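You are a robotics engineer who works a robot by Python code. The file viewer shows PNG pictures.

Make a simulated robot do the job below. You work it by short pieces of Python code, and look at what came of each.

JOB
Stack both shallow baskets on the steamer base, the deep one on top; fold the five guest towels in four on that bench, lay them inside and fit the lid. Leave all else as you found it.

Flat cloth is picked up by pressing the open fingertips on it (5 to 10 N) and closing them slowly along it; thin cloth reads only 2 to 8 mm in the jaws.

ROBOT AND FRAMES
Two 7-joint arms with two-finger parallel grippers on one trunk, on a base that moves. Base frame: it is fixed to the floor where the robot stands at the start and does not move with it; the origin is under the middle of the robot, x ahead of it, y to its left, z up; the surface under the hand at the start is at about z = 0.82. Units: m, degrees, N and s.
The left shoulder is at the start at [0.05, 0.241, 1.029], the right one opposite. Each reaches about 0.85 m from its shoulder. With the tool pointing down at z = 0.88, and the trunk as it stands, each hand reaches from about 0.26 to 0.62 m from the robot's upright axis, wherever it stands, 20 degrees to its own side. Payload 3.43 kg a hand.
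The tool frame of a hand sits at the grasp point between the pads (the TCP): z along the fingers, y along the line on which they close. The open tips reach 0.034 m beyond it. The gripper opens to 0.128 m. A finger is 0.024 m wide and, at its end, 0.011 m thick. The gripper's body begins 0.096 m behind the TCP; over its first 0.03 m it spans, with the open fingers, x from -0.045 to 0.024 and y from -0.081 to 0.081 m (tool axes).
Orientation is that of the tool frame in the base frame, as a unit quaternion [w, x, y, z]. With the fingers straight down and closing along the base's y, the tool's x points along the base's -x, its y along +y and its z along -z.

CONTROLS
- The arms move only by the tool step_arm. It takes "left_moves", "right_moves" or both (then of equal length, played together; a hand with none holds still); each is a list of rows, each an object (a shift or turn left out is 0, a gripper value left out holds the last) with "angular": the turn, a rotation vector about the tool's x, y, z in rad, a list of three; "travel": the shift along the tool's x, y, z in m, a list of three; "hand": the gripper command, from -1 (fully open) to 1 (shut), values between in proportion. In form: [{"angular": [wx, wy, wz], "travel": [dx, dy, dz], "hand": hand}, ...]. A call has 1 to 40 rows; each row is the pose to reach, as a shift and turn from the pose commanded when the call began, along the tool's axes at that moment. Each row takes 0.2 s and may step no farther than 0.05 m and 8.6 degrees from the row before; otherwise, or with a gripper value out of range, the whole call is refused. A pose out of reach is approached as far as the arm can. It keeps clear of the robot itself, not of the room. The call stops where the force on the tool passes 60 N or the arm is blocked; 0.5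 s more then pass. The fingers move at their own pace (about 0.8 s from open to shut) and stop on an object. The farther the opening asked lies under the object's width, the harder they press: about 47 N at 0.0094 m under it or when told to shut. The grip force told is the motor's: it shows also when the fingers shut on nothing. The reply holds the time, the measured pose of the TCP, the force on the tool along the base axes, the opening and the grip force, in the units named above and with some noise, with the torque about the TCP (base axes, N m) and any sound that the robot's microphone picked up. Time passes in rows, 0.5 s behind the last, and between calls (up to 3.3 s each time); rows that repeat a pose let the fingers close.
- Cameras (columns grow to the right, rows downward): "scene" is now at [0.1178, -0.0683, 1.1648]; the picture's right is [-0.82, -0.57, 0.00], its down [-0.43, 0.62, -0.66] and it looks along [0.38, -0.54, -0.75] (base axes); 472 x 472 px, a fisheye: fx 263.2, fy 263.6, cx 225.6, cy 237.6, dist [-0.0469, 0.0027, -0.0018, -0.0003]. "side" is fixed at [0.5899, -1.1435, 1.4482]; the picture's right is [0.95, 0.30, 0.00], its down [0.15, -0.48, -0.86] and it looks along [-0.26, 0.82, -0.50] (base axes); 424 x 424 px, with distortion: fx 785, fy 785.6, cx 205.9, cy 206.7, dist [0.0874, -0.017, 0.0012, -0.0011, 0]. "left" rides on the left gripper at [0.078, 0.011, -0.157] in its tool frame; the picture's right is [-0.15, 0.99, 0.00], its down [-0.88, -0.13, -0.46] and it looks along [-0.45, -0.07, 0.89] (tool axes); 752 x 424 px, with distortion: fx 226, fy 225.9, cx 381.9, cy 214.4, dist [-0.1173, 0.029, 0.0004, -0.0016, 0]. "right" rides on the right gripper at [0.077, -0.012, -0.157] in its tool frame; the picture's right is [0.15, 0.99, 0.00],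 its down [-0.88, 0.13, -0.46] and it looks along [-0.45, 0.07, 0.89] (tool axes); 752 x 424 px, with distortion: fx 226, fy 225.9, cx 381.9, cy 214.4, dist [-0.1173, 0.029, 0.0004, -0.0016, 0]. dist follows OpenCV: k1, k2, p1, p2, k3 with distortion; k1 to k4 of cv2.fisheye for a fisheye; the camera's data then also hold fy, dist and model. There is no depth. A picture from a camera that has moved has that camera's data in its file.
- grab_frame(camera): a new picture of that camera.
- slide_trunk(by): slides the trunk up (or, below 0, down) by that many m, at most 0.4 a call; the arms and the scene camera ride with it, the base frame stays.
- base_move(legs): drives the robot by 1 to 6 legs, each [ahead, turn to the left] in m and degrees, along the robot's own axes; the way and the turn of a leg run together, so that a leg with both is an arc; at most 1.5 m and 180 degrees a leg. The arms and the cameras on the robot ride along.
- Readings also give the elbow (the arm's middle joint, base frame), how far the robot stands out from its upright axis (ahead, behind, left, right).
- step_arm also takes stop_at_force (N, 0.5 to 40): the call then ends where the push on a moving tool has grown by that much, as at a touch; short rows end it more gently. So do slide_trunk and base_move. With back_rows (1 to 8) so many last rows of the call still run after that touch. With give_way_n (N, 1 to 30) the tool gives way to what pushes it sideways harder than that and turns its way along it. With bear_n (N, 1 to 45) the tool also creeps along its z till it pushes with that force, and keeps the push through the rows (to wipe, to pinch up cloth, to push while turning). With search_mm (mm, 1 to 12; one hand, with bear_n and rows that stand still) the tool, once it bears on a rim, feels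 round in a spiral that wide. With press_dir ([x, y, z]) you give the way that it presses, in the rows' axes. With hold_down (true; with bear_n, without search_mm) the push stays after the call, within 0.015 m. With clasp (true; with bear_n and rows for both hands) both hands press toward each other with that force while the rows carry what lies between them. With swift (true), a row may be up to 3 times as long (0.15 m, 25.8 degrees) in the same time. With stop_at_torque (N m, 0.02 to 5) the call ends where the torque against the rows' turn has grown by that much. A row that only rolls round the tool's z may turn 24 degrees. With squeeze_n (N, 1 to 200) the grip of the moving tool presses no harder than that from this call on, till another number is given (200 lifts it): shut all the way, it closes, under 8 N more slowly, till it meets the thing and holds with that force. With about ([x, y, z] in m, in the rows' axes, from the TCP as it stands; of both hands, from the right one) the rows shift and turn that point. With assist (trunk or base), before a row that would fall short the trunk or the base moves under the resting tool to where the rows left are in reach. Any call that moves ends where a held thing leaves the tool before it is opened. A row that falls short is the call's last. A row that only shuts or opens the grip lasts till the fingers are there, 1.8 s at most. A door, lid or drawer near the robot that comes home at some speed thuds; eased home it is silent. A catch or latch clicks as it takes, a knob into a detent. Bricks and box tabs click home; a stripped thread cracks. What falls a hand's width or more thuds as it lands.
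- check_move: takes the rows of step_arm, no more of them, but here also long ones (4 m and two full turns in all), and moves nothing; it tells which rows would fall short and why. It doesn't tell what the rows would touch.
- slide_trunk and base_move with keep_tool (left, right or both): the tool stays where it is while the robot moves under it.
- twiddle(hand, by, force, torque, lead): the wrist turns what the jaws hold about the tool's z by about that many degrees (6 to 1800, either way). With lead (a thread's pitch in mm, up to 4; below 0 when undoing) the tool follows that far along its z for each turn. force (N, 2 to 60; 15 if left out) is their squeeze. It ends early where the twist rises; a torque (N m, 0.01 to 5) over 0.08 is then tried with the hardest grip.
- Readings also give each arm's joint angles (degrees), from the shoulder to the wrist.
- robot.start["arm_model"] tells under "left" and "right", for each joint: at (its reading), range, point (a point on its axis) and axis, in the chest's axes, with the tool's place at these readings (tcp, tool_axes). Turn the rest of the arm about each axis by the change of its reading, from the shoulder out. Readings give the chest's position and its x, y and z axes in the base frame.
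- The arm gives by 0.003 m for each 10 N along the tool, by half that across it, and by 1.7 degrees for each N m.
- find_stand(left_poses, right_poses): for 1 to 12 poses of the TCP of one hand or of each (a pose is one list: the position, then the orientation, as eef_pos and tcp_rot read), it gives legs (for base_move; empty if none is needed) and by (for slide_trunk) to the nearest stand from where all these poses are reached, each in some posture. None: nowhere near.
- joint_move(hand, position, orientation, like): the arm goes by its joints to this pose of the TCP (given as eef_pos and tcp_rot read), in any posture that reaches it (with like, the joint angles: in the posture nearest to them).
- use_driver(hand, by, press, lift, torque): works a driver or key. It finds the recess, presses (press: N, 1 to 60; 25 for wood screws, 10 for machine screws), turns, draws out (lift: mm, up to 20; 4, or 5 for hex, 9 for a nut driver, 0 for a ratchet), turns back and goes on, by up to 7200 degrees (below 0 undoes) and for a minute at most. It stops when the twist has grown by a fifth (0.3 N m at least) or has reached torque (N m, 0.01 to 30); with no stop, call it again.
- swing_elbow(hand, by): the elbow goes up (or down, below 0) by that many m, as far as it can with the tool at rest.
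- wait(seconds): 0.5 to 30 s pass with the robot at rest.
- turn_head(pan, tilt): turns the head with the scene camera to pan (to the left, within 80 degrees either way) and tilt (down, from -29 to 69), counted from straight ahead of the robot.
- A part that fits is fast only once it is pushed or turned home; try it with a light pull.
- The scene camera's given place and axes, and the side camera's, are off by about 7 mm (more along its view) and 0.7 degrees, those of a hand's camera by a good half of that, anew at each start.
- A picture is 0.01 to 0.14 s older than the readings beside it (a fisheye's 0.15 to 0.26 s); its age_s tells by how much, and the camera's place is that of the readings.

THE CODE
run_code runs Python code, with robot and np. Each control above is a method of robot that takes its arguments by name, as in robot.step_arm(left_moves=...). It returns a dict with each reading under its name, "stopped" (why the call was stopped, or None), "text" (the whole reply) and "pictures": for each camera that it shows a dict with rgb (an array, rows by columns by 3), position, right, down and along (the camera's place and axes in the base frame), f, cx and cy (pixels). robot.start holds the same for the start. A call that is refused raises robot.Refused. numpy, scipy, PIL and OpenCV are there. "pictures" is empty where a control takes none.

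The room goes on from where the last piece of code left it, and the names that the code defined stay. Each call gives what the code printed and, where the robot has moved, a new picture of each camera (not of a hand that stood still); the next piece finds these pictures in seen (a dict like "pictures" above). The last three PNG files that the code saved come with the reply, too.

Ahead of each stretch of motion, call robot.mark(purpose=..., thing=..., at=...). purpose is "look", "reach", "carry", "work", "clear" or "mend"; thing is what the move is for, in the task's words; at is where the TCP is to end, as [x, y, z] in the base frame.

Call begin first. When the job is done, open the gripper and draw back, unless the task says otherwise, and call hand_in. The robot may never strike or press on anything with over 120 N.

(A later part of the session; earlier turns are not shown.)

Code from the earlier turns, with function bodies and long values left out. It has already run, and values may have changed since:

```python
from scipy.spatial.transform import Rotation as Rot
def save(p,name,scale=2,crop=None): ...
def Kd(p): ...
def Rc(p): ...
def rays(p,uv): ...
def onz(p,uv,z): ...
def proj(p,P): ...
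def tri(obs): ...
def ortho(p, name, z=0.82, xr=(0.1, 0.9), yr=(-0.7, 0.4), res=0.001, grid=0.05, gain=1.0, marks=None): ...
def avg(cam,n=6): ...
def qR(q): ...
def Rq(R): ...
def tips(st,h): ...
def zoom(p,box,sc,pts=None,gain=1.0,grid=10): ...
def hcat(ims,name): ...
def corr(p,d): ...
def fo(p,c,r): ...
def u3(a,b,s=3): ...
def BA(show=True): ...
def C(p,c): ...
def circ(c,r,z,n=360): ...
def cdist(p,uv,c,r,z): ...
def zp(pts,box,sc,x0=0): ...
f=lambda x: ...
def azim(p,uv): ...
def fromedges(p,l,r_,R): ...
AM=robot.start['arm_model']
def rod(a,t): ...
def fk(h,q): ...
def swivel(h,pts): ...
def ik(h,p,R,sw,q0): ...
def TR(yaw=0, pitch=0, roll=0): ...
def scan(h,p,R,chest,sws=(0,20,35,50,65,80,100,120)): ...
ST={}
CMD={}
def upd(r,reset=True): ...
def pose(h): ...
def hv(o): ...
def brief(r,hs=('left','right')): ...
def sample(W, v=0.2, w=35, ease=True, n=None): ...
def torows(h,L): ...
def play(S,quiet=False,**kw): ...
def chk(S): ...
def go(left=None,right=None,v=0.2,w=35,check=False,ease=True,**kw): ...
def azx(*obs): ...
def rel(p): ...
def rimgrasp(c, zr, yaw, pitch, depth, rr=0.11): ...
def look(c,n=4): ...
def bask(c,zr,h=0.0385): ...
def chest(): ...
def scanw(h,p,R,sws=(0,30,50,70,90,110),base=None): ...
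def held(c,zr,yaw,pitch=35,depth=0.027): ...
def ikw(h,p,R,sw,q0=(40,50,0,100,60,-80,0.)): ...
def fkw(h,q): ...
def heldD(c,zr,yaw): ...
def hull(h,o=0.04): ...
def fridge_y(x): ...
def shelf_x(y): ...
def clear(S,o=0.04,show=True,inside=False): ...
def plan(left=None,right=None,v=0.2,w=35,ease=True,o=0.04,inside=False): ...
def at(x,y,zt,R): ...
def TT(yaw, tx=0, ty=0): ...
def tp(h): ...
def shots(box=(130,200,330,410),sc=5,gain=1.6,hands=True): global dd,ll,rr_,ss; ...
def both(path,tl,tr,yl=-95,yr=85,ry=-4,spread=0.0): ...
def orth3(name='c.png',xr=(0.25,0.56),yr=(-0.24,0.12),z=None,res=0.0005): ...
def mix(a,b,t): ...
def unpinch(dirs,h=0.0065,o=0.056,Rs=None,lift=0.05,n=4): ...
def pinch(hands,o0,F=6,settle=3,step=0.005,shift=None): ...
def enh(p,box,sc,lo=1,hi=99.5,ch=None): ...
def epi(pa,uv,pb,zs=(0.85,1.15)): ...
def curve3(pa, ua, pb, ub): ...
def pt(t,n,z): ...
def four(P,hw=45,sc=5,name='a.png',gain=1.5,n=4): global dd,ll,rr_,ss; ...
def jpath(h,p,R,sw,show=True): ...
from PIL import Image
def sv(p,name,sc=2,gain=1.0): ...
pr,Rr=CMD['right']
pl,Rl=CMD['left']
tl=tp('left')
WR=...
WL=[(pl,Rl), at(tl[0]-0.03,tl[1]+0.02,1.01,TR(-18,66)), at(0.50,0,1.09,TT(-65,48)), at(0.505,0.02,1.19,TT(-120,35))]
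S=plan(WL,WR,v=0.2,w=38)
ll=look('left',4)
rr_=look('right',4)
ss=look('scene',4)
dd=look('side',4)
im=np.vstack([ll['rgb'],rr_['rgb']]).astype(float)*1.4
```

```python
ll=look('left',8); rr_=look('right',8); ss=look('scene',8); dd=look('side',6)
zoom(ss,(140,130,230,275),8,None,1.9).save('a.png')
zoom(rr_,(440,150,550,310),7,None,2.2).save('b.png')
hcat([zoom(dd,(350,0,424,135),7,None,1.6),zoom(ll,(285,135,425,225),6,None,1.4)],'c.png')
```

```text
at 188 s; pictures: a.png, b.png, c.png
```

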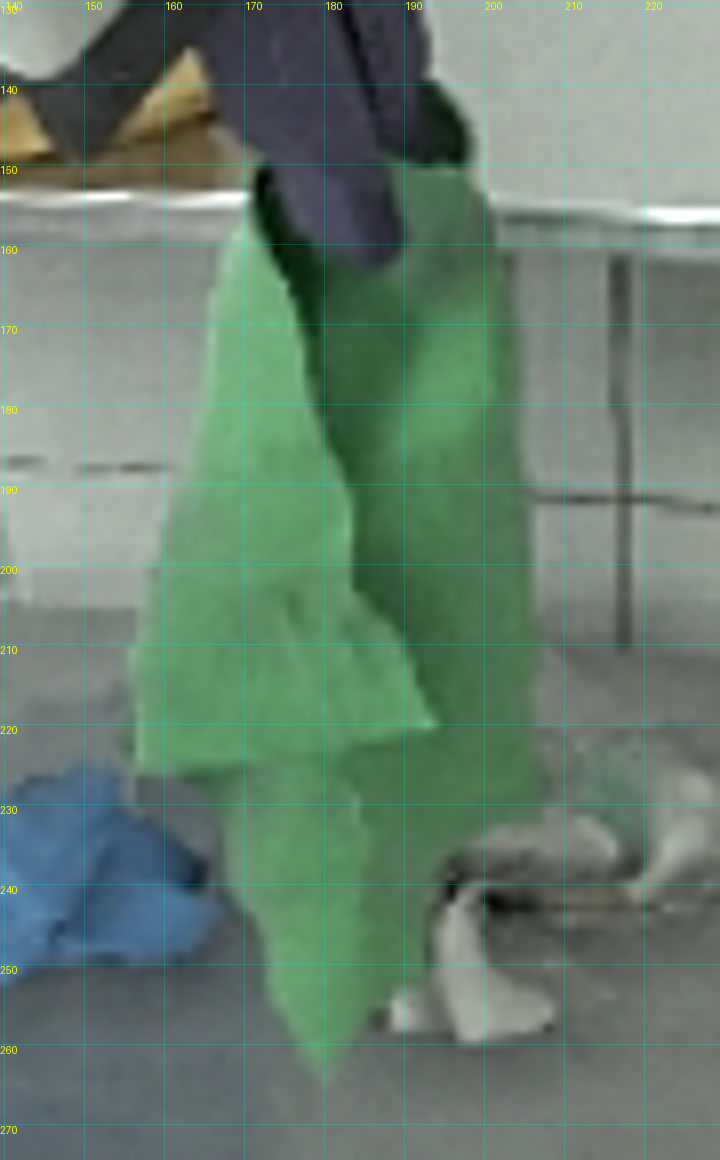

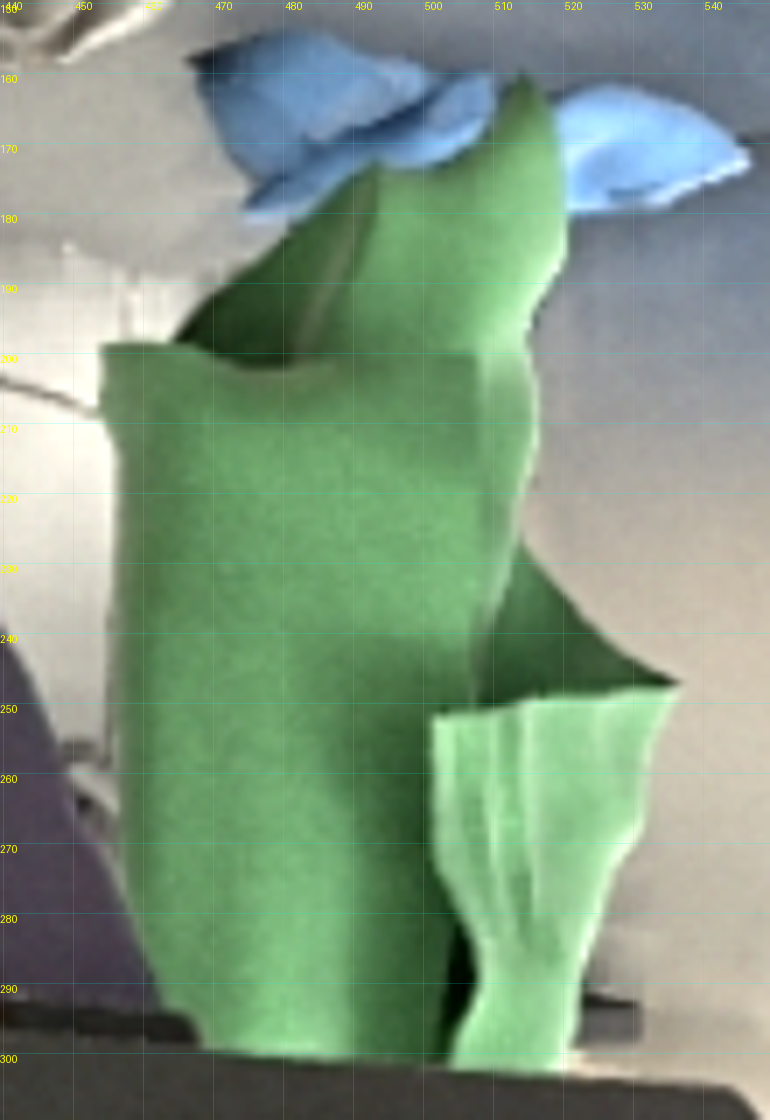

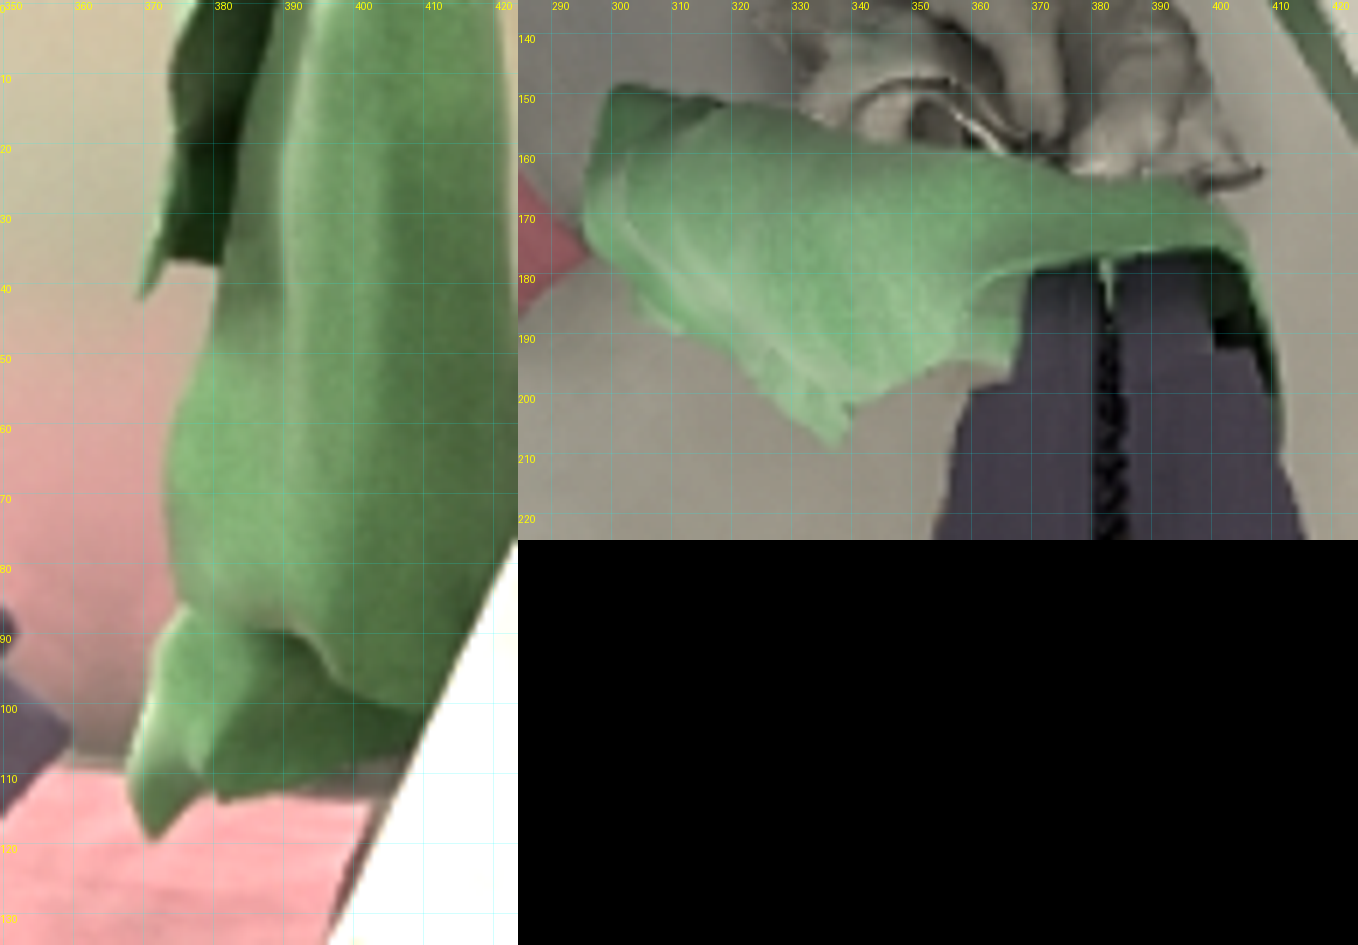

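```python
print('tip',tp('left'))
print('A near corner',tri([(ss,(193.8,220)),(rr_,(500.7,251.5)),(ll,(337.5,209)),(dd,(369,42))]))
print('B fold',tri([(ss,(156.5,226)),(rr_,(536,247.3)),(ll,(300,149))]))
print('bottom',tri([(ss,(180,265)),(rr_,(514,160)),(dd,(371.5,119.5))]))
print('right',tri([(ss,(207,231)),(rr_,(454,199))]))
print('c2',tri([(rr_,(507.5,200)),(dd,(376.5,86))]))
print('c3',tri([(rr_,(493,172.5)),(dd,(380.5,114))]))
```

```text
tip [0.50598621 0.01984563 1.18953849]
A near corner (array([0.48339486, 0.01037632, 1.06556806]), [0.00047335606232086166, 0.00014575296141508838, 0.0010489753982729259, 0.0009704160952752018])
B fold (array([0.49822907, 0.10009014, 1.04449954]), [0.011018706831329227, 0.009083399062240594, 0.01038282724346226])
bottom (array([0.49476951, 0.05621869, 0.92238492]), [0.0009720474929263825, 0.0008748108094801072, 0.00035714206863328776])
right (array([ 0.55112043, -0.00597356,  0.98545326]), [0.004532287924983442, 0.004532287924983383])
c2 (array([0.49804836, 0.04248357, 0.98742944]), [0.0016911089053216787, 0.0016911089053217236])
c3 (array([0.51038675, 0.02669987, 0.94711486]), [0.0007677021640779412, 0.0007677021640778653])
at 188 s; pictures: none, as the robot has not moved
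```

```python
WL=[at(0.50,0.0,1.19,TT(-175,45))]
S=plan(WL,None,v=0.15,w=40)
print(TT(-175,45).round(2))
scanw('left',*WL[0],sws=(50,70,90,110))
```

```text
clear: {} hands 0.117@8
check: 8 rows; every row is in reach
[[ 0.7   0.06  0.71]
 [ 0.09 -1.    0.  ]
 [ 0.7   0.06 -0.71]]
left [0.476 0.    1.214]
   50:m-1 q[77, 4, -45, 104, 34, -117, -123] E(0.27,0.21,1.17)
   70:m8 q[90, 14, -60, 104, 51, -106, -110] E(0.26,0.26,1.23)
   90:m22 q[105, 19, -77, 104, 64, -93, -101] E(0.24,0.28,1.31)
   110:m37 q[121, 21, -95, 104, 76, -78, -96] E(0.21,0.28,1.38)
at 188 s; pictures: scene, side
```

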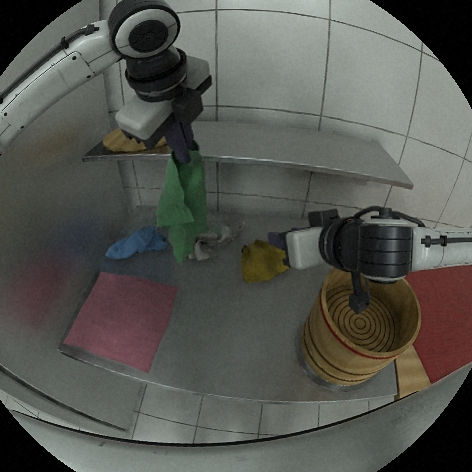

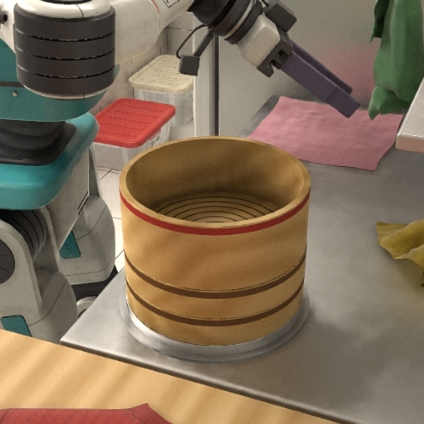

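```python
robot.mark(purpose='work',thing='green guest towel (let it hang out)',at=WL[-1][0].round(3).tolist())
r=play(S)
def views(P,hw=(70,70,60,75),n=6,gain=(1.5,2.0,1.8,1.4),name='a.png',size=700):
    global ll,rr_,ss,dd
    ll=look('left',n); rr_=look('right',n); ss=look('scene',n); dd=look('side',n); ims=[]
    for p,w,g in zip((ll,rr_,ss,dd),hw,gain):
        u,v=proj(p,P)[0]; H_,W_=p['rgb'].shape[:2]; u=np.clip(u,w,W_-w); v=np.clip(v,w,H_-w)
        ims.append(zoom(p,(int(u-w),int(v-w),int(u+w),int(v+w)),size/(2*w),None,g))
    o=Image.new('RGB',(2*size,2*size))
    for i,im in enumerate(ims): o.paste(im,(size*(i%2),size*(i//2)))
    o.save(name)
views([0.5,0.0,1.02],hw=(80,100,80,90))
```

```text
t 189.9 stopped: None chest [-0.0445, -0.0897, 1.224] [-0.0446, -0.0906, 9.0]
  left [0.4768, 0.0001, 1.2141] F [-3.2, 2.1, -4.4] T [-0.05, -0.85, -0.67] open 0.0018 47.2 q [109.7, 20.5, -82.4, 104.3, 67.9, -87.8, -99.9] E [0.231, 0.287, 1.327]
  > left joints allow a turn about the tool's z of: [70.0, -290.0]
  > stops so far: 1
at 191 s; pictures: scene, left, side, a.png
```

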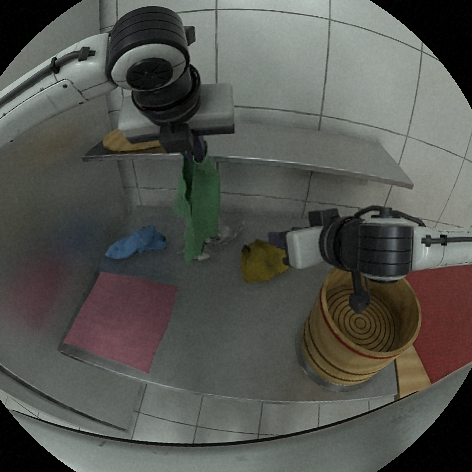

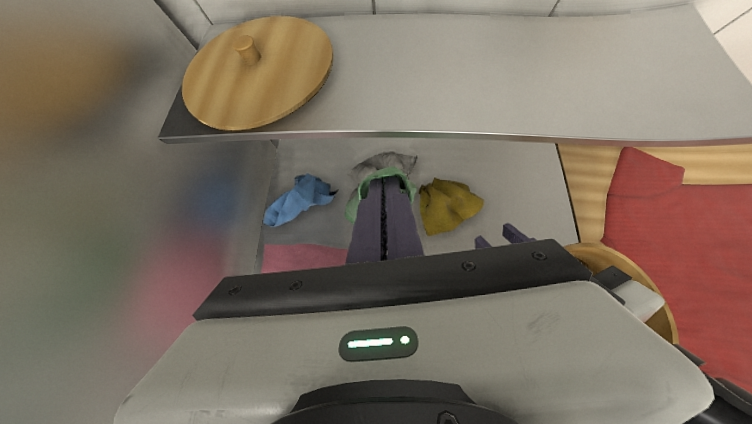

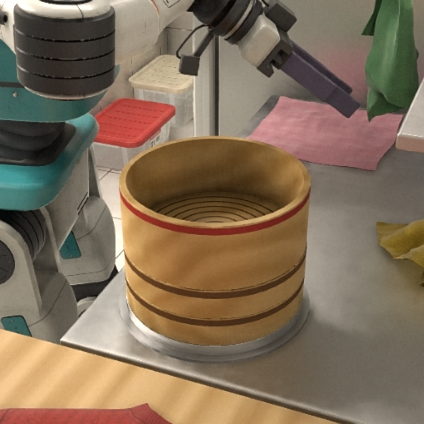

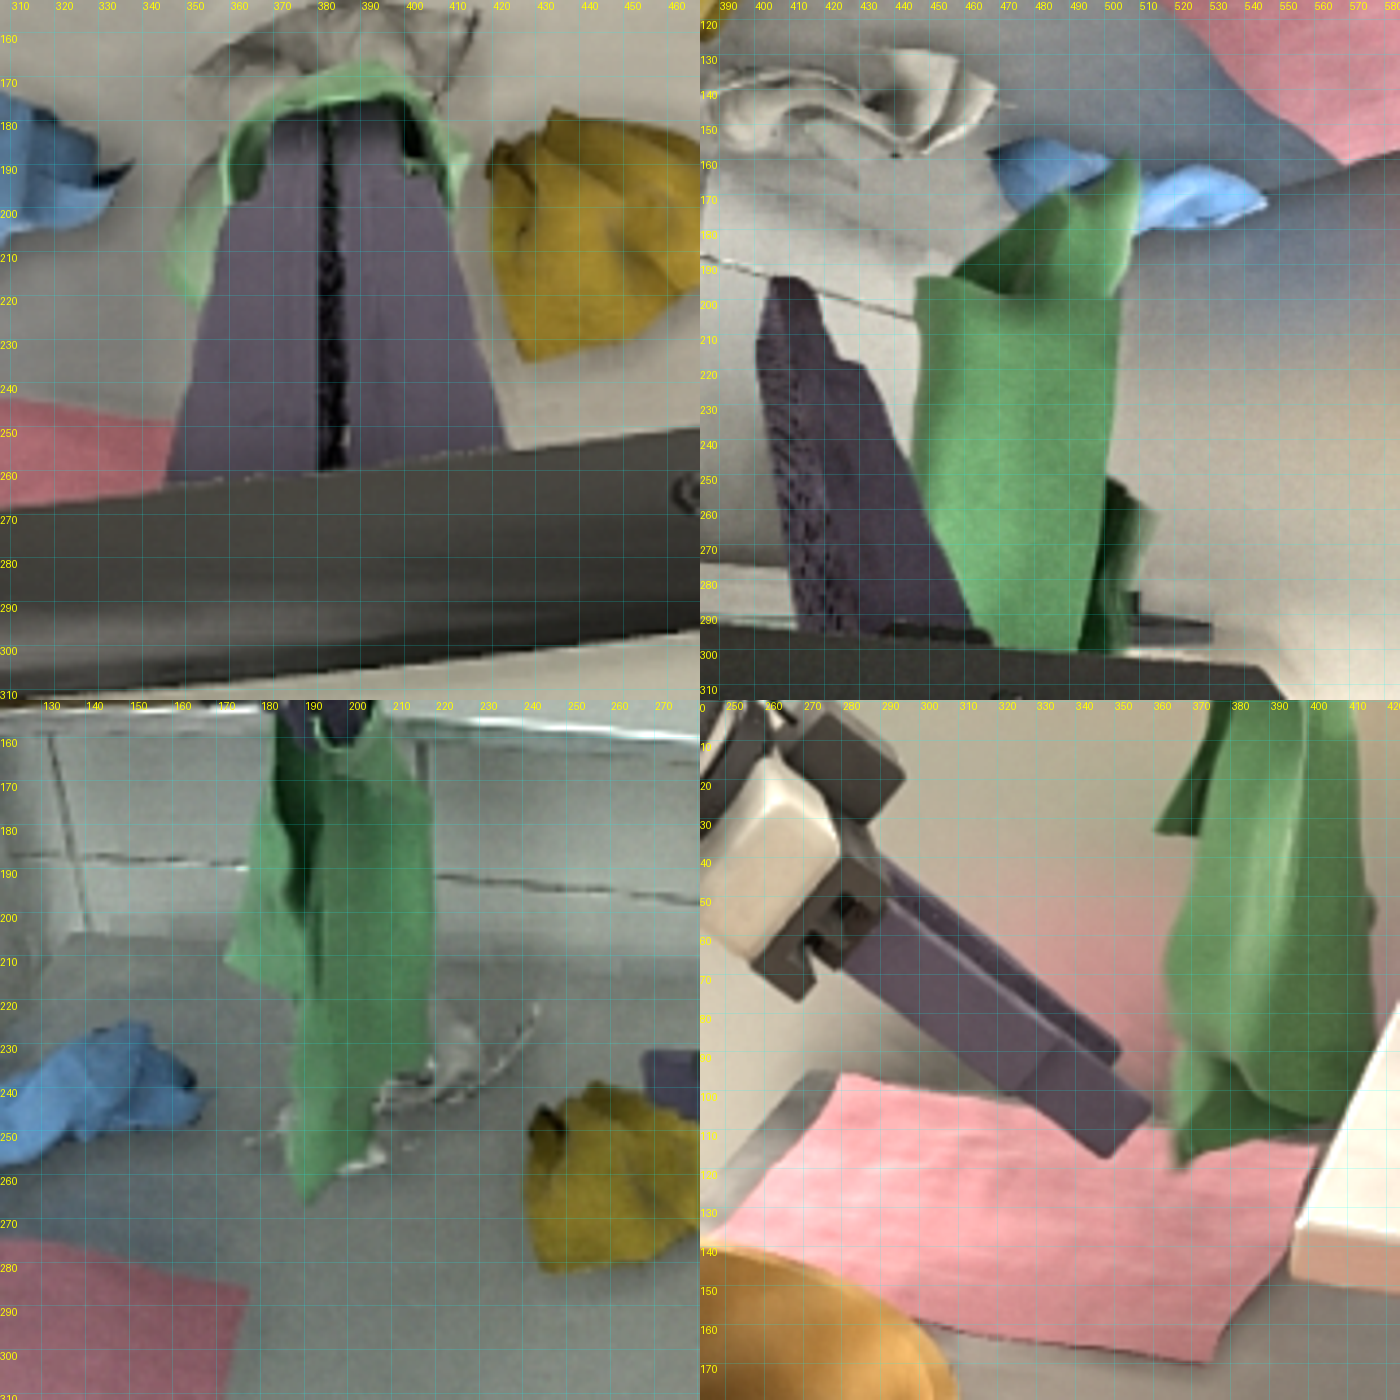

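```python
ll=look('left',12); ss=look('scene',16); rr_=look('right',8); dd=look('side',6)
p,R=pose('left')
box=[p+R@[x,y,z] for x in(-.012,.012) for y in(-.012,0,.012) for z in(0.034,0.0)]
zoom(ss,(165,125,230,235),10,proj(ss,box),2.6).save('a.png')
zoom(ll,(335,155,430,235),10,proj(ll,box),1.8).save('b.png')
```

```text
at 193 s; pictures: a.png, b.png
```

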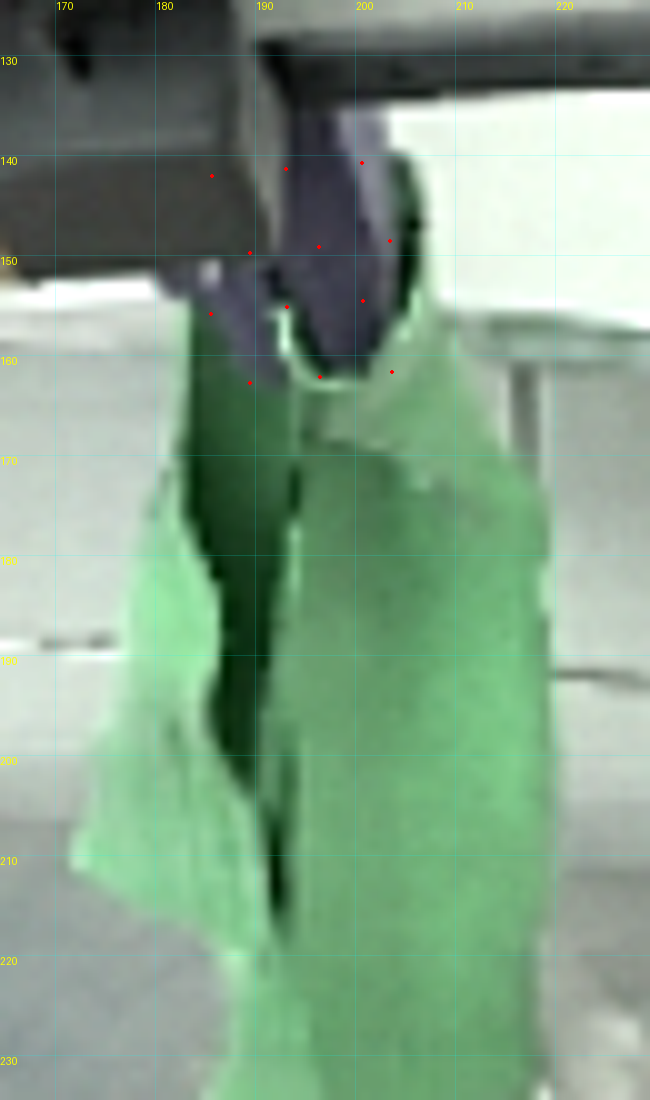

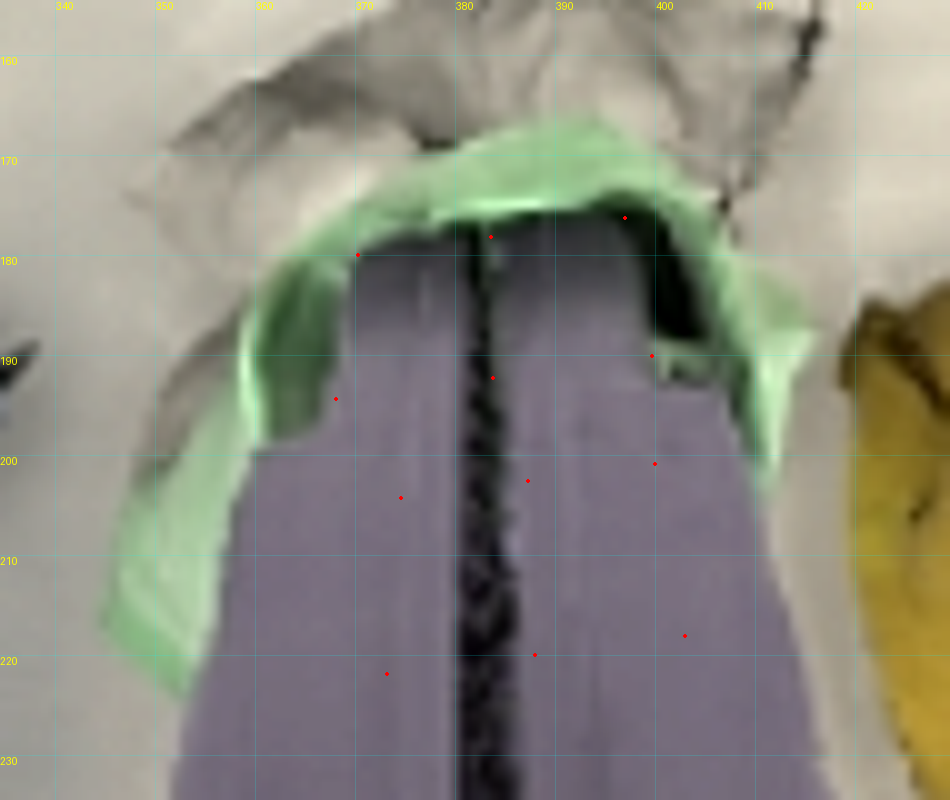

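```python
zoom(ss,(160,165,230,275),9,None,2.4).save('a.png')
zoom(rr_,(435,145,525,310),7,None,2.4).save('b.png')
zoom(dd,(345,0,424,130),8,None,1.7).save('c.png')
```

```text
at 193 s; pictures: a.png, b.png, c.png
```

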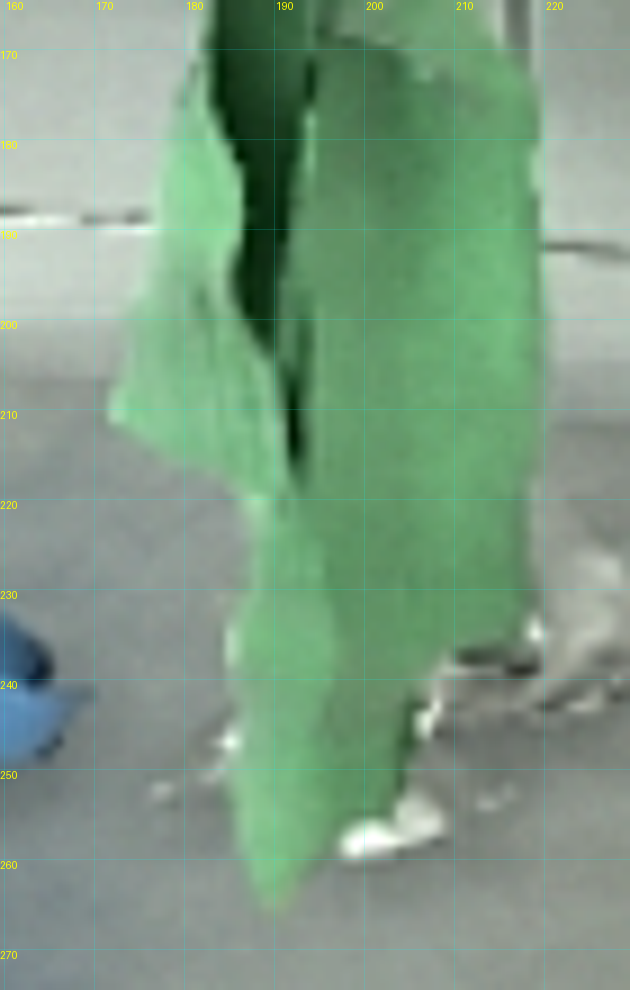

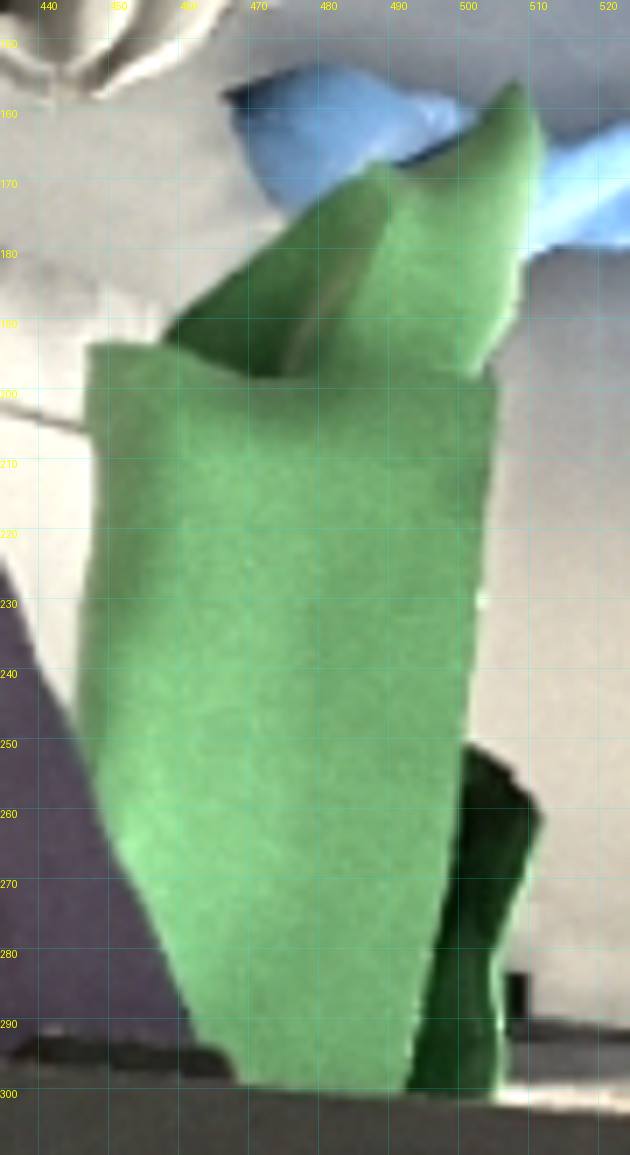

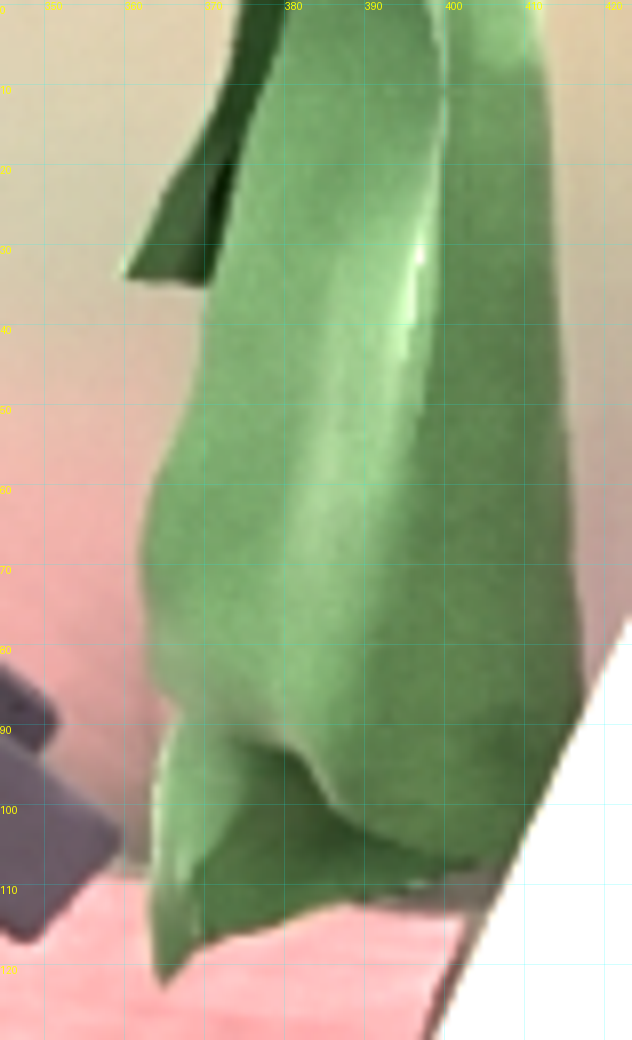

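```python
for nm,obs in dict(C2=[(rr_,(505,199)),(dd,(364,86))],bot=[(rr_,(508,156)),(dd,(365,123)),(ss,(190,266))],A=[(dd,(359.5,33.8)),(rr_,(511.5,261))],A2=[(dd,(359.5,33.8)),(ss,(171.5,210.5))],A3=[(rr_,(511.5,261)),(ss,(171.5,210.5))],fold=[(rr_,(447,193.5)),(ss,(218,235))],c3=[(rr_,(489,167.5)),(dd,(370,118))]).items():
    X,e=tri(obs); print(nm,X.round(4),np.round(e,4),'scene',proj(ss,X).round(1),'rr',proj(rr_,X).round(1),'dd',proj(dd,X).round(1))
```

```text
C2 [0.4816 0.0145 0.996 ] [0.0013 0.0013] scene [[194.1 246.5]] rr [[504.7 198. ]] dd [[364.1  85.1]]
bot [0.4875 0.0308 0.9271] [0.001  0.0008 0.0002] scene [[189.9 266. ]] rr [[507.7 155.4]] dd [[365.  122.5]]
A [0.4675 0.0096 1.0769] [0.0001 0.0001] scene [[192.1 220.1]] rr [[511.5 261.1]] dd [[359.6  33.8]]
A2 [0.4712 0.045  1.0781] [0.014 0.014] scene [[173.7 217.7]] rr [[525.9 264.3]] dd [[365.4  25.9]]
A3 [0.4993 0.0561 1.0739] [0.0003 0.0003] scene [[171.6 210.4]] rr [[511.7 260.9]] dd [[384.8  28. ]]
fold [ 0.5369 -0.0323  0.9862] [0.0043 0.0043] scene [[218.9 233.3]] rr [[449.4 191.5]] dd [[397.2 106.6]]
c3 [0.4972 0.002  0.9501] [0.0016 0.0016] scene [[202.3 256.6]] rr [[488.8 166.3]] dd [[370.3 117. ]]
at 193 s; pictures: none, as the robot has not moved
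```

```python
def rollrows(h,deg,step=16):
    p,R=CMD[h]; n=int(np.ceil(abs(deg)/step))+1; inc=np.ones(n); inc[0]=.55; inc[-1]=.45; a=np.cumsum(inc)/inc.sum()*deg
    return {h:[(p,R@Rot.from_euler('z',x,degrees=True).as_matrix(),None) for x in a]}
S=rollrows('left',-255); clear(S); c=chk(S); print(S['left'][-1][1].round(2))
```

```text
clear: {} hands 0.098@7
check: 17 rows; left hand would fall short: row 12, 13, 14, 15, 16, 17 (row 12: joint 7 at its end (1 is at the shoulder); short by 0.0 m and 97.0 degrees; another posture of the arm reaches the last pose; with assist the robot looks for a place from which the rows are in reach)
[[-0.12 -0.7   0.71]
 [-0.98  0.17  0.  ]
 [-0.12 -0.7  -0.71]]
at 193 s; pictures: scene, side
```

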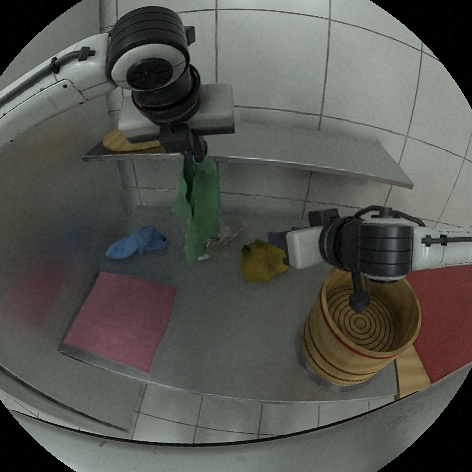

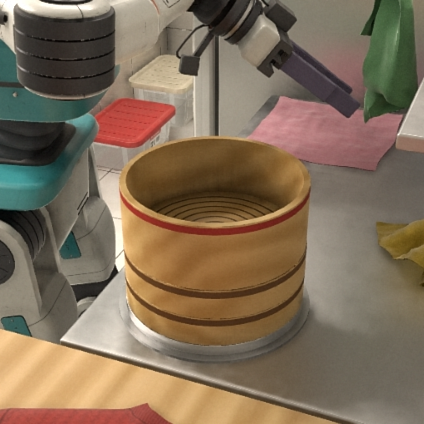

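```python
def roll(h,deg,step=16,do=True):
    n=int(np.ceil(abs(deg)/step))+1; inc=np.ones(n); inc[0]=.55; inc[-1]=.45; a=np.cumsum(inc)/inc.sum()*deg
    rows=[{'angular':[0,0,float(np.radians(x))],'travel':[0,0,0]} for x in a]
    c=robot.check_move(**{h+'_moves':rows}); print(c['text'])
    if do and 'every row' in c['text']:
        p,R=CMD[h]; r=robot.step_arm(**{h+'_moves':rows}); upd(r,False); CMD[h]=(p,R@Rot.from_euler('z',deg,degrees=True).as_matrix()); brief(r,(h,)); return r
robot.mark(purpose='mend',thing='green guest towel (unwind it from the fingers)',at=CMD['left'][0].round(3).tolist())
r=roll('left',-255)
views([0.5,0.0,1.04],hw=(80,100,80,90))
```

```text
every row is in reach
t 197.3 stopped: None chest [-0.0445, -0.0898, 1.2248] [-0.0446, -0.0906, 9.0]
  left [0.477, 0.0002, 1.2136] F [-0.8, 0.6, -2.0] T [0.26, -0.29, -0.38] open 0.0018 47.5 q [90.0, 14.0, -60.4, 104.3, 51.1, -105.6, 145.1] E [0.262, 0.259, 1.235]
  > left joints allow a turn about the tool's z of: [330.0, -30.0]
  > stops so far: 1
at 198 s; pictures: scene, left, side, a.png
```

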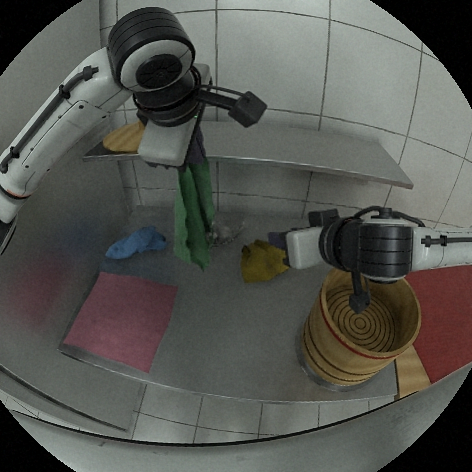

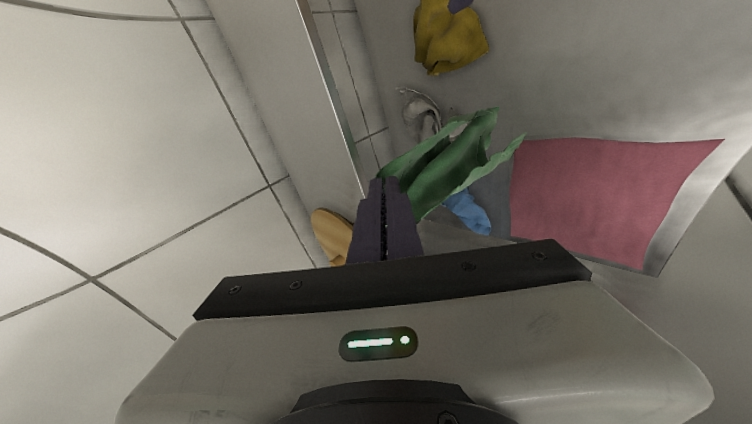

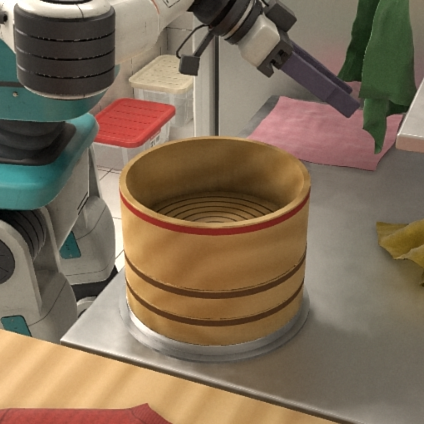

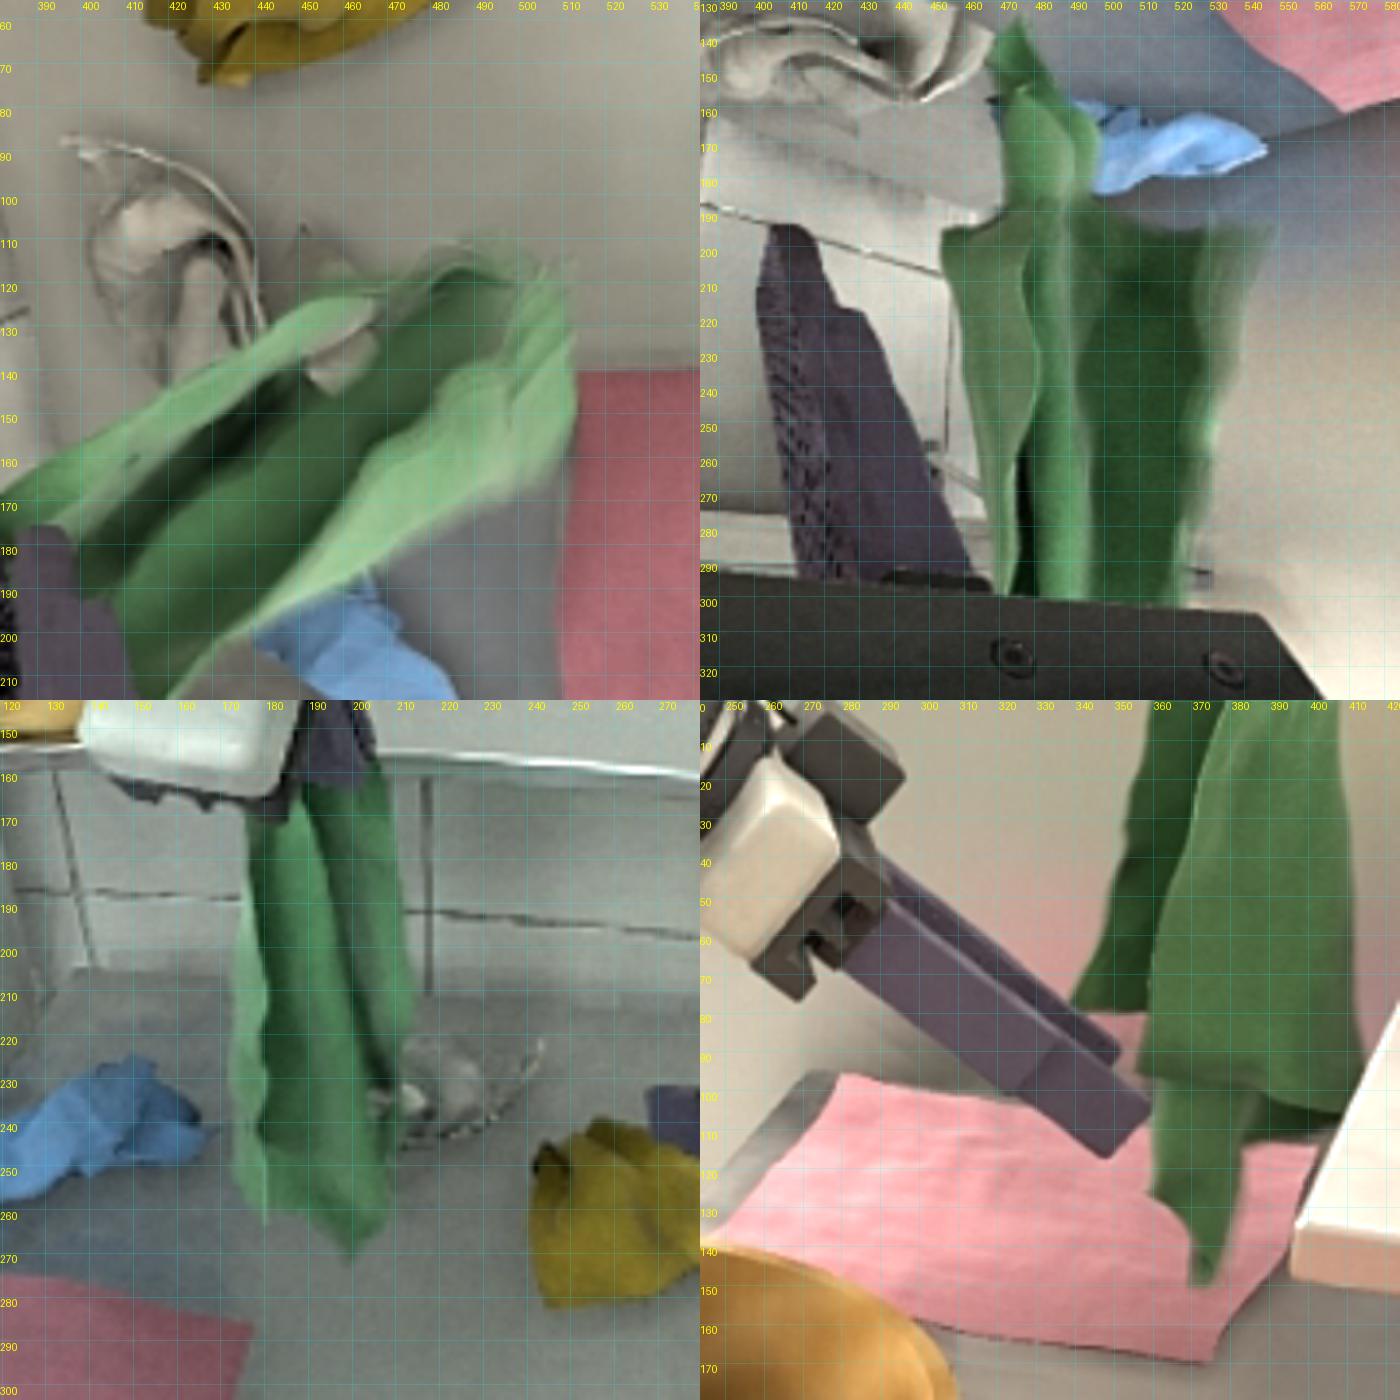

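```python
ll=look('left',6); rr_=look('right',8); ss=look('scene',10); dd=look('side',6)
hcat([zoom(ss,(160,150,225,280),8,None,2.4),zoom(rr_,(440,125,550,310),5.6,None,2.4)],'a.png')
hcat([zoom(dd,(330,0,424,160),6,None,1.7),zoom(ll,(370,95,540,230),5.5,None,1.7)],'b.png')
```

```text
at 202 s; pictures: a.png, b.png
```

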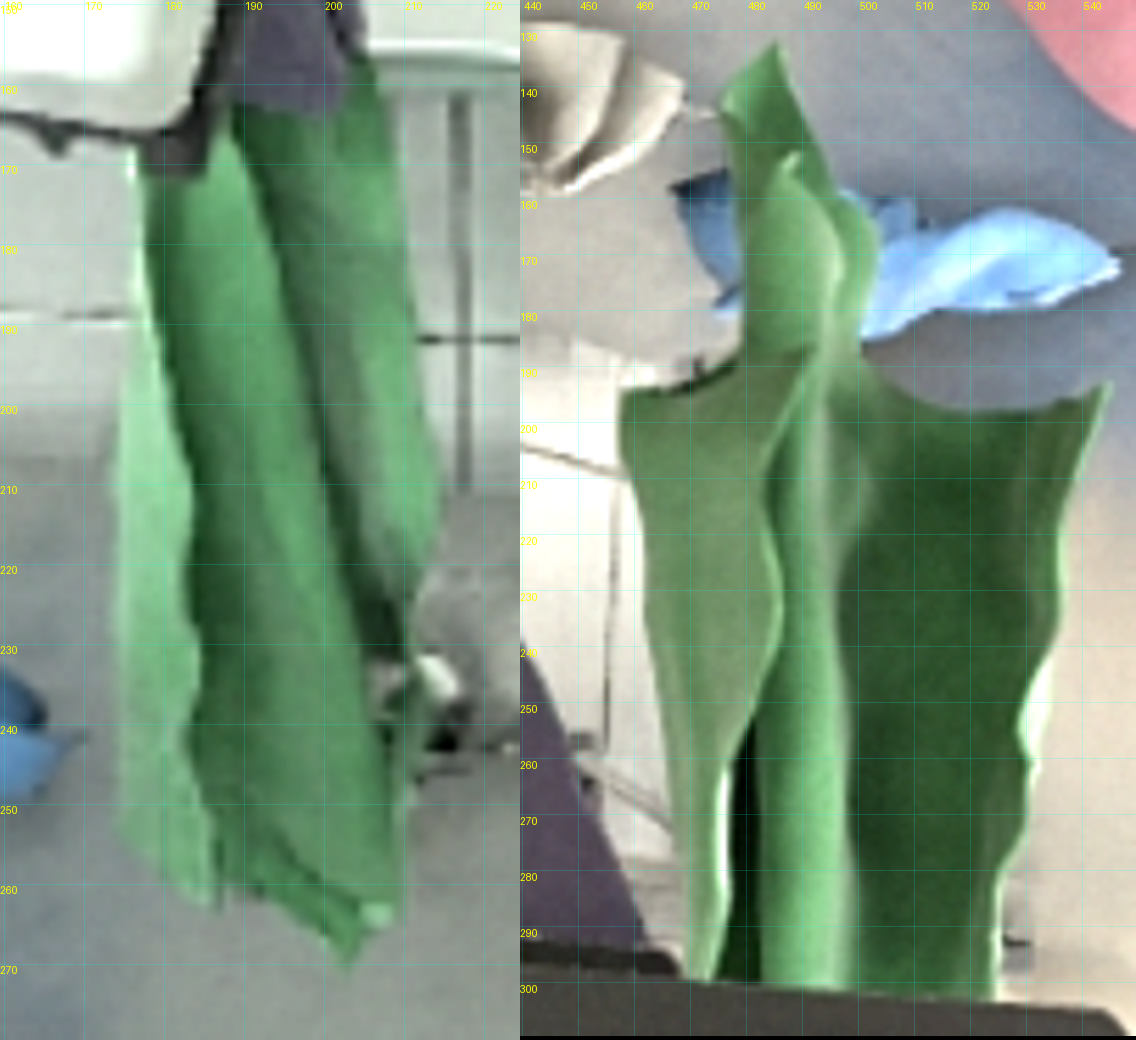

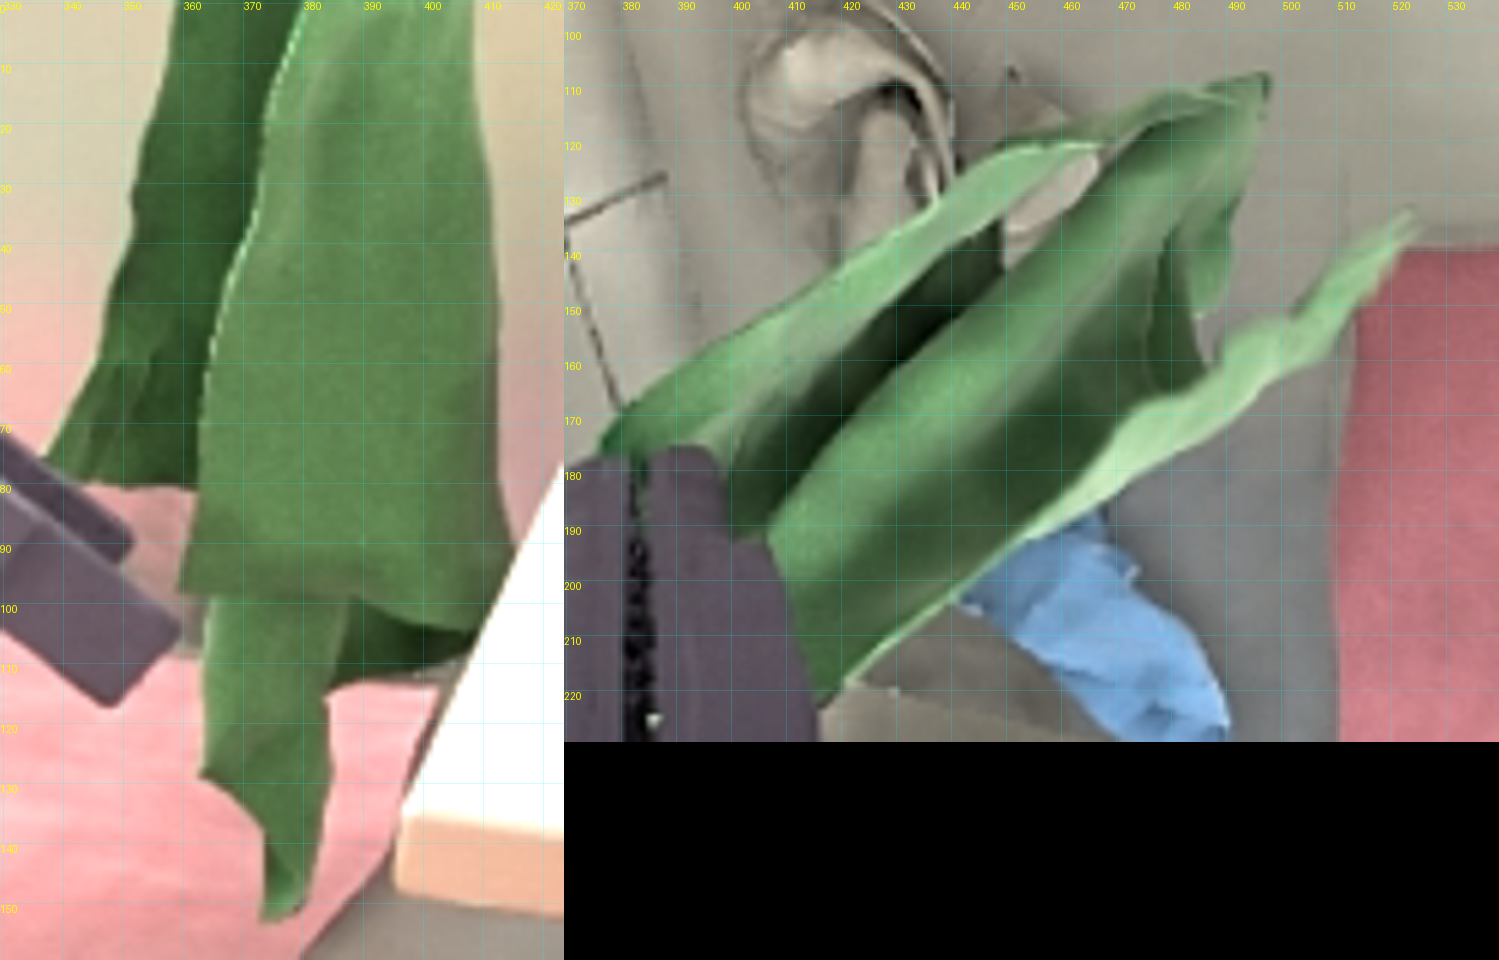

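```python
def T(nm,obs):
    X,e=tri(obs); print(nm,X.round(4),np.round(e,4),'| ll',proj(ll,X)[0].round(1),'rr',proj(rr_,X)[0].round(1),'ss',proj(ss,X)[0].round(1),'dd',proj(dd,X)[0].round(1)); return X
T('C2',[(rr_,(491.5,186.5)),(dd,(359.5,98.5))])
T('A',[(rr_,(544.5,193)),(ll,(524,133)),(ss,(186,262))])
T('bottom',[(rr_,(485,132.5)),(dd,(373,153))])
T('fold',[(rr_,(457.5,195)),(ss,(210,232))])
T('mid',[(rr_,(488,152)),(dd,(362.5,129))])
e=curve3(dd,[(359.5,98.5),(362,82),(363,68),(365,55),(370,42),(373,25),(378,5)],rr_,[(491.5,186.5),(486,200),(482.5,212),(486,228),(486,236),(481,252),(477,265),(477,282),(474,299)]); print(e)
e2=curve3(dd,[(359.5,98.5),(370,98.5),(385,99),(395,102),(408,105)],rr_,[(491.5,186.5),(480,188),(470,193),(457.5,195)]); print(e2)
```

```text
C2 [ 0.4797 -0.0144  0.9868] [0.0013 0.0013] | ll [491.9 112.3] rr [491.3 185.5] ss [208.  251.2] dd [359.7  97.6]
A [0.4358 0.0201 0.998 ] [0.0027 0.0053 0.0034] | ll [526.4 136.5] rr [541.8 193.3] ss [187.7 262.3] dd [335.   79.6]
bottom [0.5076 0.0066 0.8885] [0.0013 0.0013] | ll [498.5 113.5] rr [484.9 131.6] ss [202.5 271.1] dd [373.4 152.2]
fold [ 0.5421 -0.0118  0.9853] [0.0002 0.0002] | ll [452.5 120.9] rr [457.6 194.9] ss [210.  231.9] dd [402.1 102.3]
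mid [ 0.4886 -0.0099  0.9349] [0.0008 0.0008] | ll [499. 108.] rr [487.9 151.4] ss [207.5 264.6] dd [362.7 128.5]
[[ 0.4797 -0.0144  0.9868  0.0013]
 [ 0.4817 -0.0245  1.0159  0.    ]
 [ 0.4809 -0.0227  1.037   0.    ]
 [ 0.4817 -0.022   1.0567  0.    ]
 [ 0.487  -0.0237  1.0771  0.    ]
 [ 0.4886 -0.0235  1.1021  0.    ]
 [ 0.4931 -0.0198  1.1272  0.0026]]
[[ 4.814e-01 -3.270e-02  9.937e-01  7.000e-04]
 [ 4.938e-01  3.000e-04  9.811e-01  0.000e+00]
 [ 5.169e-01 -1.240e-02  9.880e-01  0.000e+00]
 [ 5.306e-01  1.270e-02  9.746e-01  0.000e+00]
 [ 5.489e-01  5.130e-02  9.559e-01  0.000e+00]]
at 202 s; pictures: none, as the robot has not moved
```

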